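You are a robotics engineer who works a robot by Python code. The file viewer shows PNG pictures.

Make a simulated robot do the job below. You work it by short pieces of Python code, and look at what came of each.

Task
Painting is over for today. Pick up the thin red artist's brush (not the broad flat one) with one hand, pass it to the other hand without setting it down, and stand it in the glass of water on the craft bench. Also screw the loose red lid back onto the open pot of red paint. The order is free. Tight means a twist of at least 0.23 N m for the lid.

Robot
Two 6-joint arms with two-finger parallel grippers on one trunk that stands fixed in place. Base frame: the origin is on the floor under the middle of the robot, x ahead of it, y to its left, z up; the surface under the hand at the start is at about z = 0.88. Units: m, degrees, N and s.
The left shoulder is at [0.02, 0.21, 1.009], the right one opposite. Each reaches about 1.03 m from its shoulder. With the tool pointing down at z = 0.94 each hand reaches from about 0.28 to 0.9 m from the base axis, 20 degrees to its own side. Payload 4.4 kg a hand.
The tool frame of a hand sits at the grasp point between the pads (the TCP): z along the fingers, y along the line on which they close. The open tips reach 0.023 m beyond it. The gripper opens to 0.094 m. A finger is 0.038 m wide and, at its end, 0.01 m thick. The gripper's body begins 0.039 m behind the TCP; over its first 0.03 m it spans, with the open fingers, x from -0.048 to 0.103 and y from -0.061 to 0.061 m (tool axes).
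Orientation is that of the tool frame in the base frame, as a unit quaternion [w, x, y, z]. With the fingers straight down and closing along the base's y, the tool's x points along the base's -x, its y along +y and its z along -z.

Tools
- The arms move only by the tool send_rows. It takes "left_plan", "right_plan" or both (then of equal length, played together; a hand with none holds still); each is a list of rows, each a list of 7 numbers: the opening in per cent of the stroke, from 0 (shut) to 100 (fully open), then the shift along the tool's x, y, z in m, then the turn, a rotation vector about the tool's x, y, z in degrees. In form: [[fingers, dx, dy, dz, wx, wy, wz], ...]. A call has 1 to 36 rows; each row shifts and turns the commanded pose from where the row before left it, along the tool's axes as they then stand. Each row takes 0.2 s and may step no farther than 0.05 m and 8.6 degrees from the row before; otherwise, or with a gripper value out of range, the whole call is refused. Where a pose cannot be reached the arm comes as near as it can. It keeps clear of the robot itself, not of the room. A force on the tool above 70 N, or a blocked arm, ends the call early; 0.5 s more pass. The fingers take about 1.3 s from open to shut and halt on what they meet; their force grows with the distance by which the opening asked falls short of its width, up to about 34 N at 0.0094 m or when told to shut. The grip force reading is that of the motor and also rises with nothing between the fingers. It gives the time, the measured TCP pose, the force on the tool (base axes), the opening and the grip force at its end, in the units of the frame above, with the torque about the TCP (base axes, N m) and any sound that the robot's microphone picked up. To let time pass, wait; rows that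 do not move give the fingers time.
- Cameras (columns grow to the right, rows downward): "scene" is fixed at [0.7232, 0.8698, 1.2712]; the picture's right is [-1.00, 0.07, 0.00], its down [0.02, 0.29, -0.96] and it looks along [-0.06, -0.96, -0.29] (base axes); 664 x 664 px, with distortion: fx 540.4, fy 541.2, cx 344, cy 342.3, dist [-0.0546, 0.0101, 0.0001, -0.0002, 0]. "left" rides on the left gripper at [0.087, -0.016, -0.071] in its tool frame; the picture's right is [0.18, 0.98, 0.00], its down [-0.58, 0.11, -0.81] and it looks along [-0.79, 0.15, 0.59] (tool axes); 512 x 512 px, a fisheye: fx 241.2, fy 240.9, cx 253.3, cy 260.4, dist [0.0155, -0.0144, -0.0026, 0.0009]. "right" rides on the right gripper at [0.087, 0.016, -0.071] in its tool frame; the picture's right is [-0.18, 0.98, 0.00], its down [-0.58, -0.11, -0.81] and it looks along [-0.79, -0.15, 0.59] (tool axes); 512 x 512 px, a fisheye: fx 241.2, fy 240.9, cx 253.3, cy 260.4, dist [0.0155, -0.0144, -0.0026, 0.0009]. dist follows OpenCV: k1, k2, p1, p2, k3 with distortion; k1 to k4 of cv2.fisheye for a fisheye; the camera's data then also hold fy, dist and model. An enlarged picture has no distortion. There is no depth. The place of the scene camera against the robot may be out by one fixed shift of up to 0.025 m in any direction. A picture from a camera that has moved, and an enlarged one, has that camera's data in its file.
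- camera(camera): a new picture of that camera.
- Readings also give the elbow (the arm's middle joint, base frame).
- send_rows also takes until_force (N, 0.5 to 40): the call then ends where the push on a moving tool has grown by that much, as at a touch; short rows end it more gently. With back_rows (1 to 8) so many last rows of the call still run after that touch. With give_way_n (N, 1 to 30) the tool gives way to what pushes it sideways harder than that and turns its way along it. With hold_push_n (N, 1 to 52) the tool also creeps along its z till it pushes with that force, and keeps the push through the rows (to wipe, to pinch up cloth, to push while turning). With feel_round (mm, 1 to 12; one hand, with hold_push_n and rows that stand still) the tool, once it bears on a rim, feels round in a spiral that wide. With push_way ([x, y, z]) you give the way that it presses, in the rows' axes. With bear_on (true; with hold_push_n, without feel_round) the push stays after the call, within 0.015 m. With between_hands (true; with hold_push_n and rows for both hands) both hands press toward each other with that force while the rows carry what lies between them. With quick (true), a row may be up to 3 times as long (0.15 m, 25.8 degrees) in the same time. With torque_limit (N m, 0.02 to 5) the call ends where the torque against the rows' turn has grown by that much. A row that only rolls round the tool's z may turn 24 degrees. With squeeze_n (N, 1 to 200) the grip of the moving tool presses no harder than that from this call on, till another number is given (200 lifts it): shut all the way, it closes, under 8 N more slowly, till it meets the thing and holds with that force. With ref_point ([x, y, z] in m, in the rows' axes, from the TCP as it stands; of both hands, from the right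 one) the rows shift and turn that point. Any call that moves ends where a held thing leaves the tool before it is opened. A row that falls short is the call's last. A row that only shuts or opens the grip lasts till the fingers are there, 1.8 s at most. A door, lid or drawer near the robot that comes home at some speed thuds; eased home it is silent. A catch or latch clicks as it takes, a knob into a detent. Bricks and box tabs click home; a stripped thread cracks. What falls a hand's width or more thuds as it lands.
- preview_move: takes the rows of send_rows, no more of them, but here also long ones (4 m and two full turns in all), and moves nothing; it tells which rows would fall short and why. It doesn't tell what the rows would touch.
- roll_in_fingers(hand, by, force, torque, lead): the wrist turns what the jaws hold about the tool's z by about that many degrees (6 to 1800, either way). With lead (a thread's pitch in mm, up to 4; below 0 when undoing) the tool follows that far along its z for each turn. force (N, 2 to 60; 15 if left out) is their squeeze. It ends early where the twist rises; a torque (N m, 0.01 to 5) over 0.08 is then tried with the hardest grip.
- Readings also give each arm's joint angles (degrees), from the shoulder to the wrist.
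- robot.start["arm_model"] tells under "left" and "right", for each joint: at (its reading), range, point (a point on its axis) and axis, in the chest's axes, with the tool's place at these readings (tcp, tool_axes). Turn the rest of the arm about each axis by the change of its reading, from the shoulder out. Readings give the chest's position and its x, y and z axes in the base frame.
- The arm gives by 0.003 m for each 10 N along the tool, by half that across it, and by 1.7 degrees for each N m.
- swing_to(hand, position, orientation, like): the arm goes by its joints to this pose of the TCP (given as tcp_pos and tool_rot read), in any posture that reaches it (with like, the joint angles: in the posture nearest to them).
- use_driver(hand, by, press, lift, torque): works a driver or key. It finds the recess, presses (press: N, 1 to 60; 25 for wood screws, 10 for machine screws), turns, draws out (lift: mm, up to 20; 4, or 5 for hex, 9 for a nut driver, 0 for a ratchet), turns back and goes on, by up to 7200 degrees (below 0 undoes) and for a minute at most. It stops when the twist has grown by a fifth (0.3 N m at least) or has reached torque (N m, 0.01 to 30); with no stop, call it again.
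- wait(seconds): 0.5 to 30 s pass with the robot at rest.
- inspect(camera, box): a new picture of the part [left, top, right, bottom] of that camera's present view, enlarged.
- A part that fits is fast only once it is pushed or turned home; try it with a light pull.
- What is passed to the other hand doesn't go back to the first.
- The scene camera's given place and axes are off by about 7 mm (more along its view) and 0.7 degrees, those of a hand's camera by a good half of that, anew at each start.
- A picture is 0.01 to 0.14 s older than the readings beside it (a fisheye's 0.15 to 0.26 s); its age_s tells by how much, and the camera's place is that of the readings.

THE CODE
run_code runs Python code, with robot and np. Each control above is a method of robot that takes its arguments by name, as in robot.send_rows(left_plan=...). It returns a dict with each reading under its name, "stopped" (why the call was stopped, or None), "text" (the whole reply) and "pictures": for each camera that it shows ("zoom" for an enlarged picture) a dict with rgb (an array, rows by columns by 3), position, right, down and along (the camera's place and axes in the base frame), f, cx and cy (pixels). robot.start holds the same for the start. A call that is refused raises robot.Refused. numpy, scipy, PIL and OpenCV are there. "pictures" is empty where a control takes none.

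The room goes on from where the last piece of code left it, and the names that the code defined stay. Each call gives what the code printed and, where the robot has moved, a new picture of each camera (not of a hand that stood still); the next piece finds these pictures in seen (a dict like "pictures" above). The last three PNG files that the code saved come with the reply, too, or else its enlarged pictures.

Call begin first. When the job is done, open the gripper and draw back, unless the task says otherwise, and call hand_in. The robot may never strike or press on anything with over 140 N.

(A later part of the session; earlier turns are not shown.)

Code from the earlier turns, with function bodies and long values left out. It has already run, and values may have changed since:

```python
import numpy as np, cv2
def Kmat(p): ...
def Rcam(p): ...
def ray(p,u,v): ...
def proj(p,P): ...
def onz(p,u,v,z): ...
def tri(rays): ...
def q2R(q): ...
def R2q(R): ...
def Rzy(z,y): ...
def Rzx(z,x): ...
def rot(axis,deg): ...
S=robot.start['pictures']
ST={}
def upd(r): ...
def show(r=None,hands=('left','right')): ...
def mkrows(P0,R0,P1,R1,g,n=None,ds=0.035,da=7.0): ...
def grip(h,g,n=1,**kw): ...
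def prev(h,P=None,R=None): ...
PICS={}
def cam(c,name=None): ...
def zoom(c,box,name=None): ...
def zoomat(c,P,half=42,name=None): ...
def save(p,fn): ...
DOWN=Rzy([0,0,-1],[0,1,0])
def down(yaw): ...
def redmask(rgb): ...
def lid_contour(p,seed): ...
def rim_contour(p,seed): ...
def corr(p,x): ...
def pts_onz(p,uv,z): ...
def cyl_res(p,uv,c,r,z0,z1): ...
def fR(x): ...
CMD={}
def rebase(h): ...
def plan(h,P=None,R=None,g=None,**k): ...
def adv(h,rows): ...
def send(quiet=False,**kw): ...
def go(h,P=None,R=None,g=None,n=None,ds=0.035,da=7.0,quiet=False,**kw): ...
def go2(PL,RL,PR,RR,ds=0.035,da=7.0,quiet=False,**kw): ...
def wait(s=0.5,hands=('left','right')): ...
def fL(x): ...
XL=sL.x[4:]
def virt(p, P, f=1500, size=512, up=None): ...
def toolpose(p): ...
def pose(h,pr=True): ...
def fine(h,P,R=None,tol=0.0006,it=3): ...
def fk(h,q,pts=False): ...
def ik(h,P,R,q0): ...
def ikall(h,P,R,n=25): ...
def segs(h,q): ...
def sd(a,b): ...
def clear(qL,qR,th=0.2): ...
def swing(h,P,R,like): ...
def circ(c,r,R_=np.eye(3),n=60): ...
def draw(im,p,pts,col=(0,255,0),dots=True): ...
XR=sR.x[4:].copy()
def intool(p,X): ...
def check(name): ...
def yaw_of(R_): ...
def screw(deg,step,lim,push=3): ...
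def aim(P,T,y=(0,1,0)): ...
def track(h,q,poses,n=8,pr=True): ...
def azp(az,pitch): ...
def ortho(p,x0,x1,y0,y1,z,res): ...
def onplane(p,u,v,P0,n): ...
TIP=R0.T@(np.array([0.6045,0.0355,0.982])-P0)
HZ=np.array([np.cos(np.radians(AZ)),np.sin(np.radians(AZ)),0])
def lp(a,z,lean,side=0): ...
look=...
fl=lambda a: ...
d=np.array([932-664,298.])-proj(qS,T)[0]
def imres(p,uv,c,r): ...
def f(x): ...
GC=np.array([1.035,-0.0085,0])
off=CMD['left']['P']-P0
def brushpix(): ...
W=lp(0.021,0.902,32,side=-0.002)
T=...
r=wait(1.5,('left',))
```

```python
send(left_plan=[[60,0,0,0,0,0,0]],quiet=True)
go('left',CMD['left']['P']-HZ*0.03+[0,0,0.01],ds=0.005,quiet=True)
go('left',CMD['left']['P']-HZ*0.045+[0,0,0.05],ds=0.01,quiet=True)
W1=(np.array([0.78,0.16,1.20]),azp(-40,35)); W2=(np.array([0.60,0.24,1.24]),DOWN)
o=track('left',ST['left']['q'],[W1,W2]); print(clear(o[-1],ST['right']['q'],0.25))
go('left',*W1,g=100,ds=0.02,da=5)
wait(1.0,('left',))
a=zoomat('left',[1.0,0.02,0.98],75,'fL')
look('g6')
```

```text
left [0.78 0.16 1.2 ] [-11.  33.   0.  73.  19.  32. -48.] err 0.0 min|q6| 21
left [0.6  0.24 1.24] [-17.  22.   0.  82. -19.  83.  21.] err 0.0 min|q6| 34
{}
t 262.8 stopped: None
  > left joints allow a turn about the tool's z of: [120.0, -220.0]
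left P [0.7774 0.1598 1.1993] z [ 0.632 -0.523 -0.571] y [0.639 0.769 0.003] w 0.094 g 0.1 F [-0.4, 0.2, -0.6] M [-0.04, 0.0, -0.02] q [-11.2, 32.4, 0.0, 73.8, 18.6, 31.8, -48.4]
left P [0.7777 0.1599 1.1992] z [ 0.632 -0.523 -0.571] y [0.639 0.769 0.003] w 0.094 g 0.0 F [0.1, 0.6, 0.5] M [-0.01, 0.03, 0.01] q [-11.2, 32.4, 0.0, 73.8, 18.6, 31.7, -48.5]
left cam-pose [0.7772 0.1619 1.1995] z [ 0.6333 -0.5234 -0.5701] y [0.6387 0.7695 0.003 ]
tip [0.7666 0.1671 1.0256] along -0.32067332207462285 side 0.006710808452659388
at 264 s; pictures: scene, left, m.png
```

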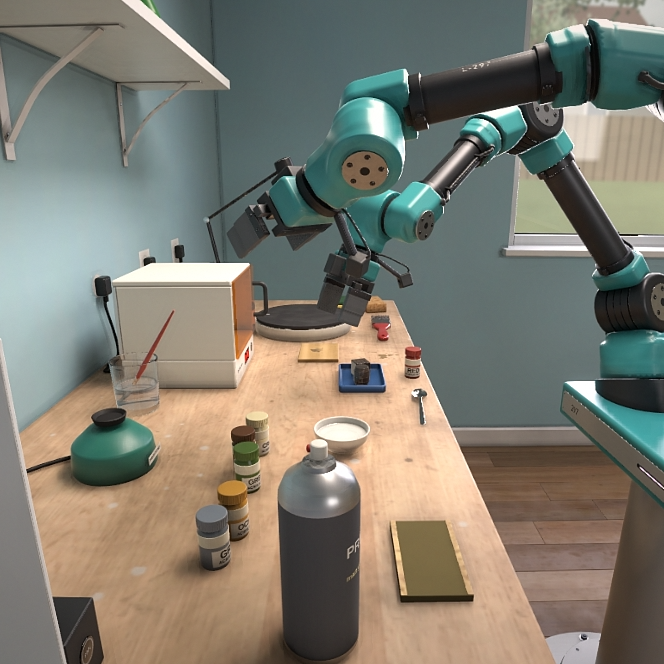

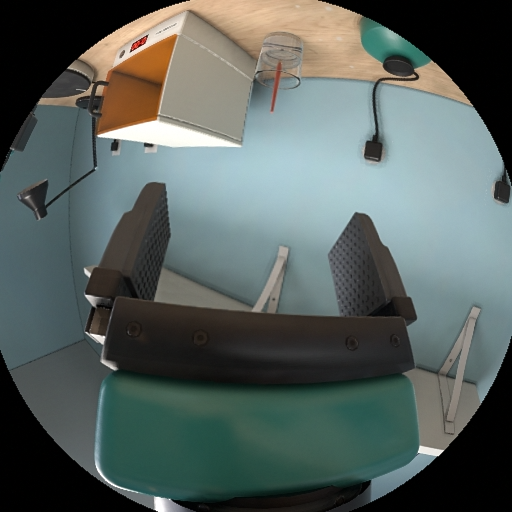

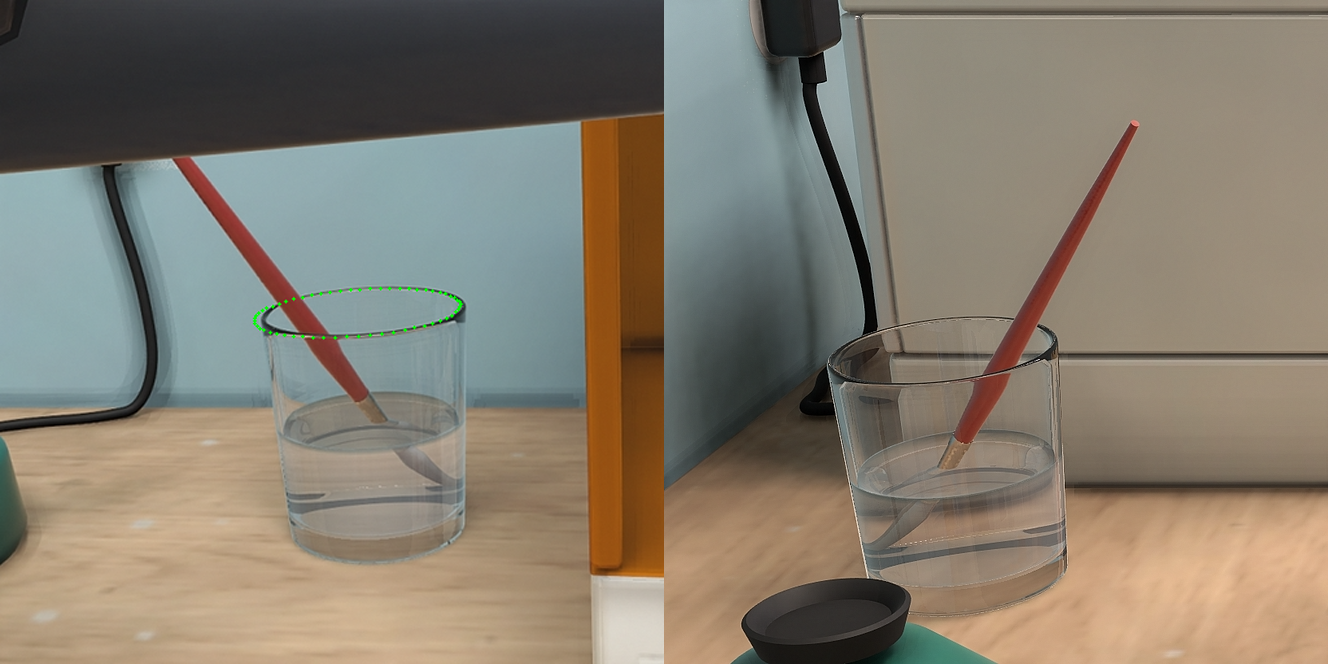

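```python
qS2=dict(PICS['g6S']); qS2['cx']+=d[0]; qS2['cy']+=d[1]
E,e1=tri([ray(qS2,1135-664,123),ray(corr(PICS['fL_full'],XL),272,111)])
J,e2=tri([ray(qS2,962-664,441),ray(corr(PICS['g6R'],XR),*fl((362,398)))])
u=(E-J)/np.linalg.norm(E-J); print('end',E,e1,'ferrule',J,e2,'len',np.linalg.norm(E-J),'lean',np.degrees(np.arccos(u[2])),'tip',J-u*0.060)
go2([0.58,0.24,1.24],DOWN,[0.56,-0.26,1.22],DOWN,ds=0.025,da=5)
r=wait(8); print([l for l in r['text'].split('\n') if not l.startswith(('left_','right_','chest'))])
p=cam('scene'); a=S['scene']['rgb']; b=p['rgb']
diff=np.clip(np.abs(cv2.GaussianBlur(a,(0,0),1).astype(int)-cv2.GaussianBlur(b,(0,0),1))*3,0,255).astype(np.uint8)
save(np.hstack([a[250:,:560],b[250:,:560],diff[250:,:560]]),'cmp.png')
z1=zoom('scene',[75,285,215,425]); z2=zoom('scene',[360,310,470,420]); save(np.hstack([z1['rgb'],z2['rgb']]),'m.png')
print('brush change',np.abs(z1['rgb'].astype(float)-PICS['g6S']['rgb']).mean())
```

```text
end [0.9425 0.0537 1.0714] [0.0012670710248850645, 0.0012670710248854893] ferrule [ 1.0324 -0.0076  0.9392] [0.00017806155428795427, 0.0001780615542879641] len 0.17130052504299226 lean 39.44847060972599 tip [ 1.0639 -0.0291  0.8928]
t 267.0 stopped: None
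  > left joints allow a turn about the tool's z of: [190.0, -150.0]
  > right joints allow a turn about the tool's z of: [150.0, -190.0]
left P [0.5783 0.239  1.2391] z [ 0.004  0.002 -1.   ] y [-0.004  1.     0.002] w 0.094 g 0.0 F [0.3, -0.2, 0.4] M [0.01, 0.04, 0.01] q [-18.1, 19.0, 0.0, 86.5, -19.5, 81.3, 22.4]
right P [ 0.5574 -0.261   1.2194] z [ 0.     0.002 -1.   ] y [0.008 1.    0.002] w 0.0936 g 0.0 F [-0.3, 0.1, -0.6] M [0.01, 0.03, 0.01] q [-16.0, 15.9, 0.0, 92.6, -19.6, 78.0, 21.7]
left P [0.5785 0.2389 1.239 ] z [ 0.004  0.002 -1.   ] y [-0.002  1.     0.002] w 0.094 g 0.1 F [0.1, 0.3, -1.0] M [0.0, -0.02, 0.0] q [-18.1, 19.1, 0.0, 86.5, -19.5, 81.3, 22.3]
right P [ 0.5574 -0.2611  1.2193] z [ 0.  0. -1.] y [0.008 1.    0.   ] w 0.0936 g 0.1 F [-0.1, -0.3, -1.3] M [0.02, 0.0, 0.04] q [-16.0, 15.9, 0.0, 92.6, -19.6, 78.0, 21.7]
['time_s: 275.0']
brush change 1.232387380848696
at 275 s; pictures: scene, right, left, cmp.png, m.png
```

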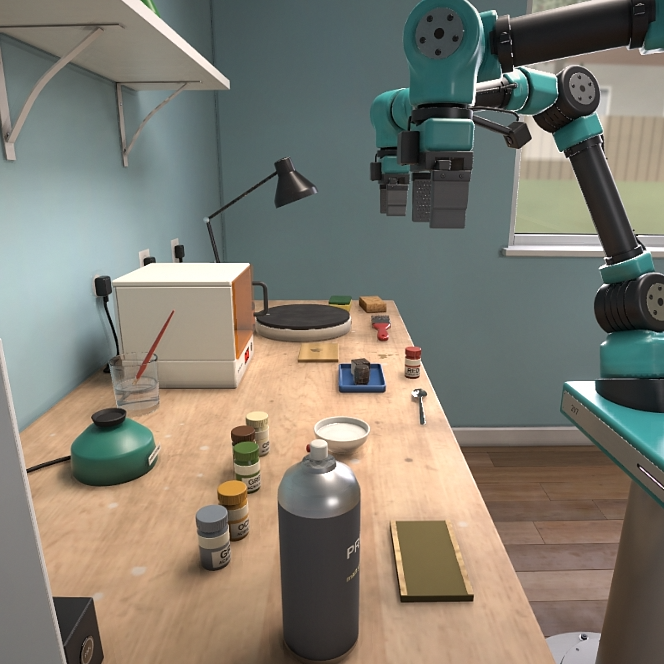

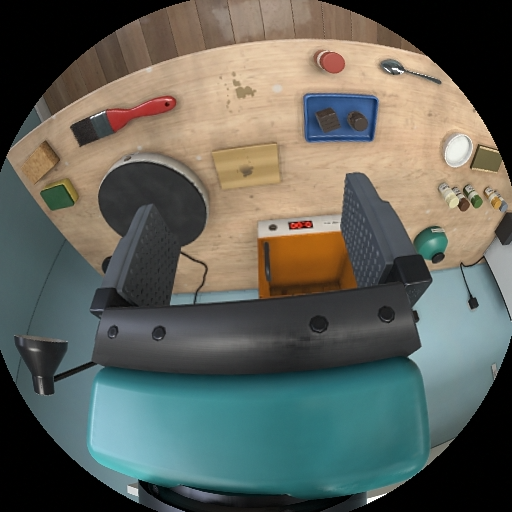

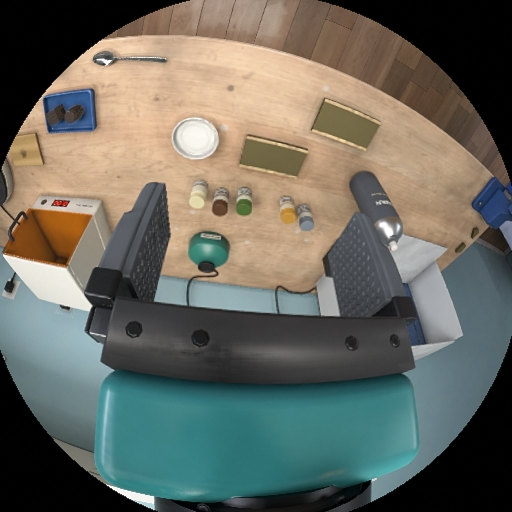

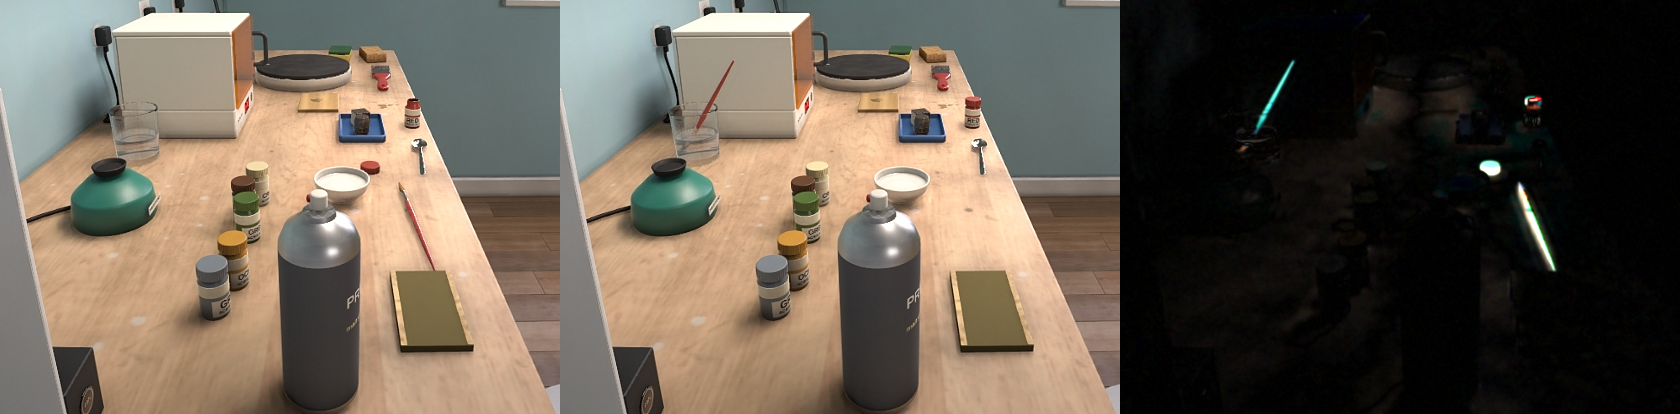

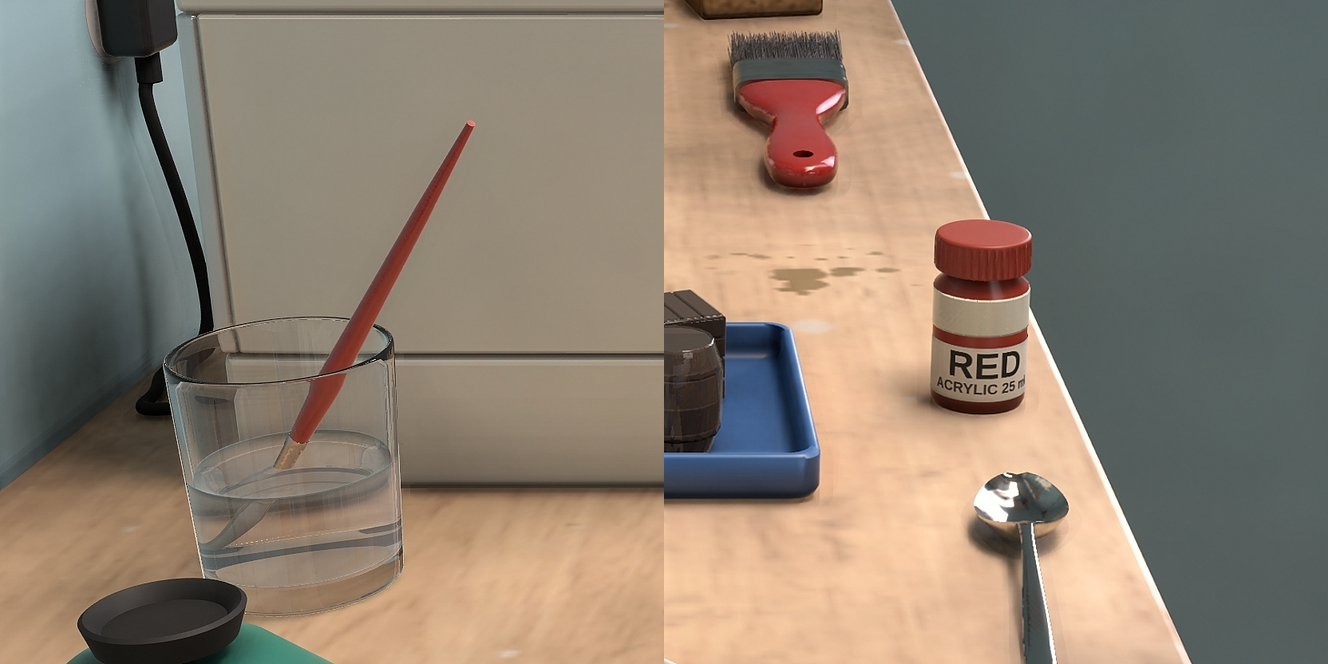

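Request:
hand_in()

```text
Handed in.
```

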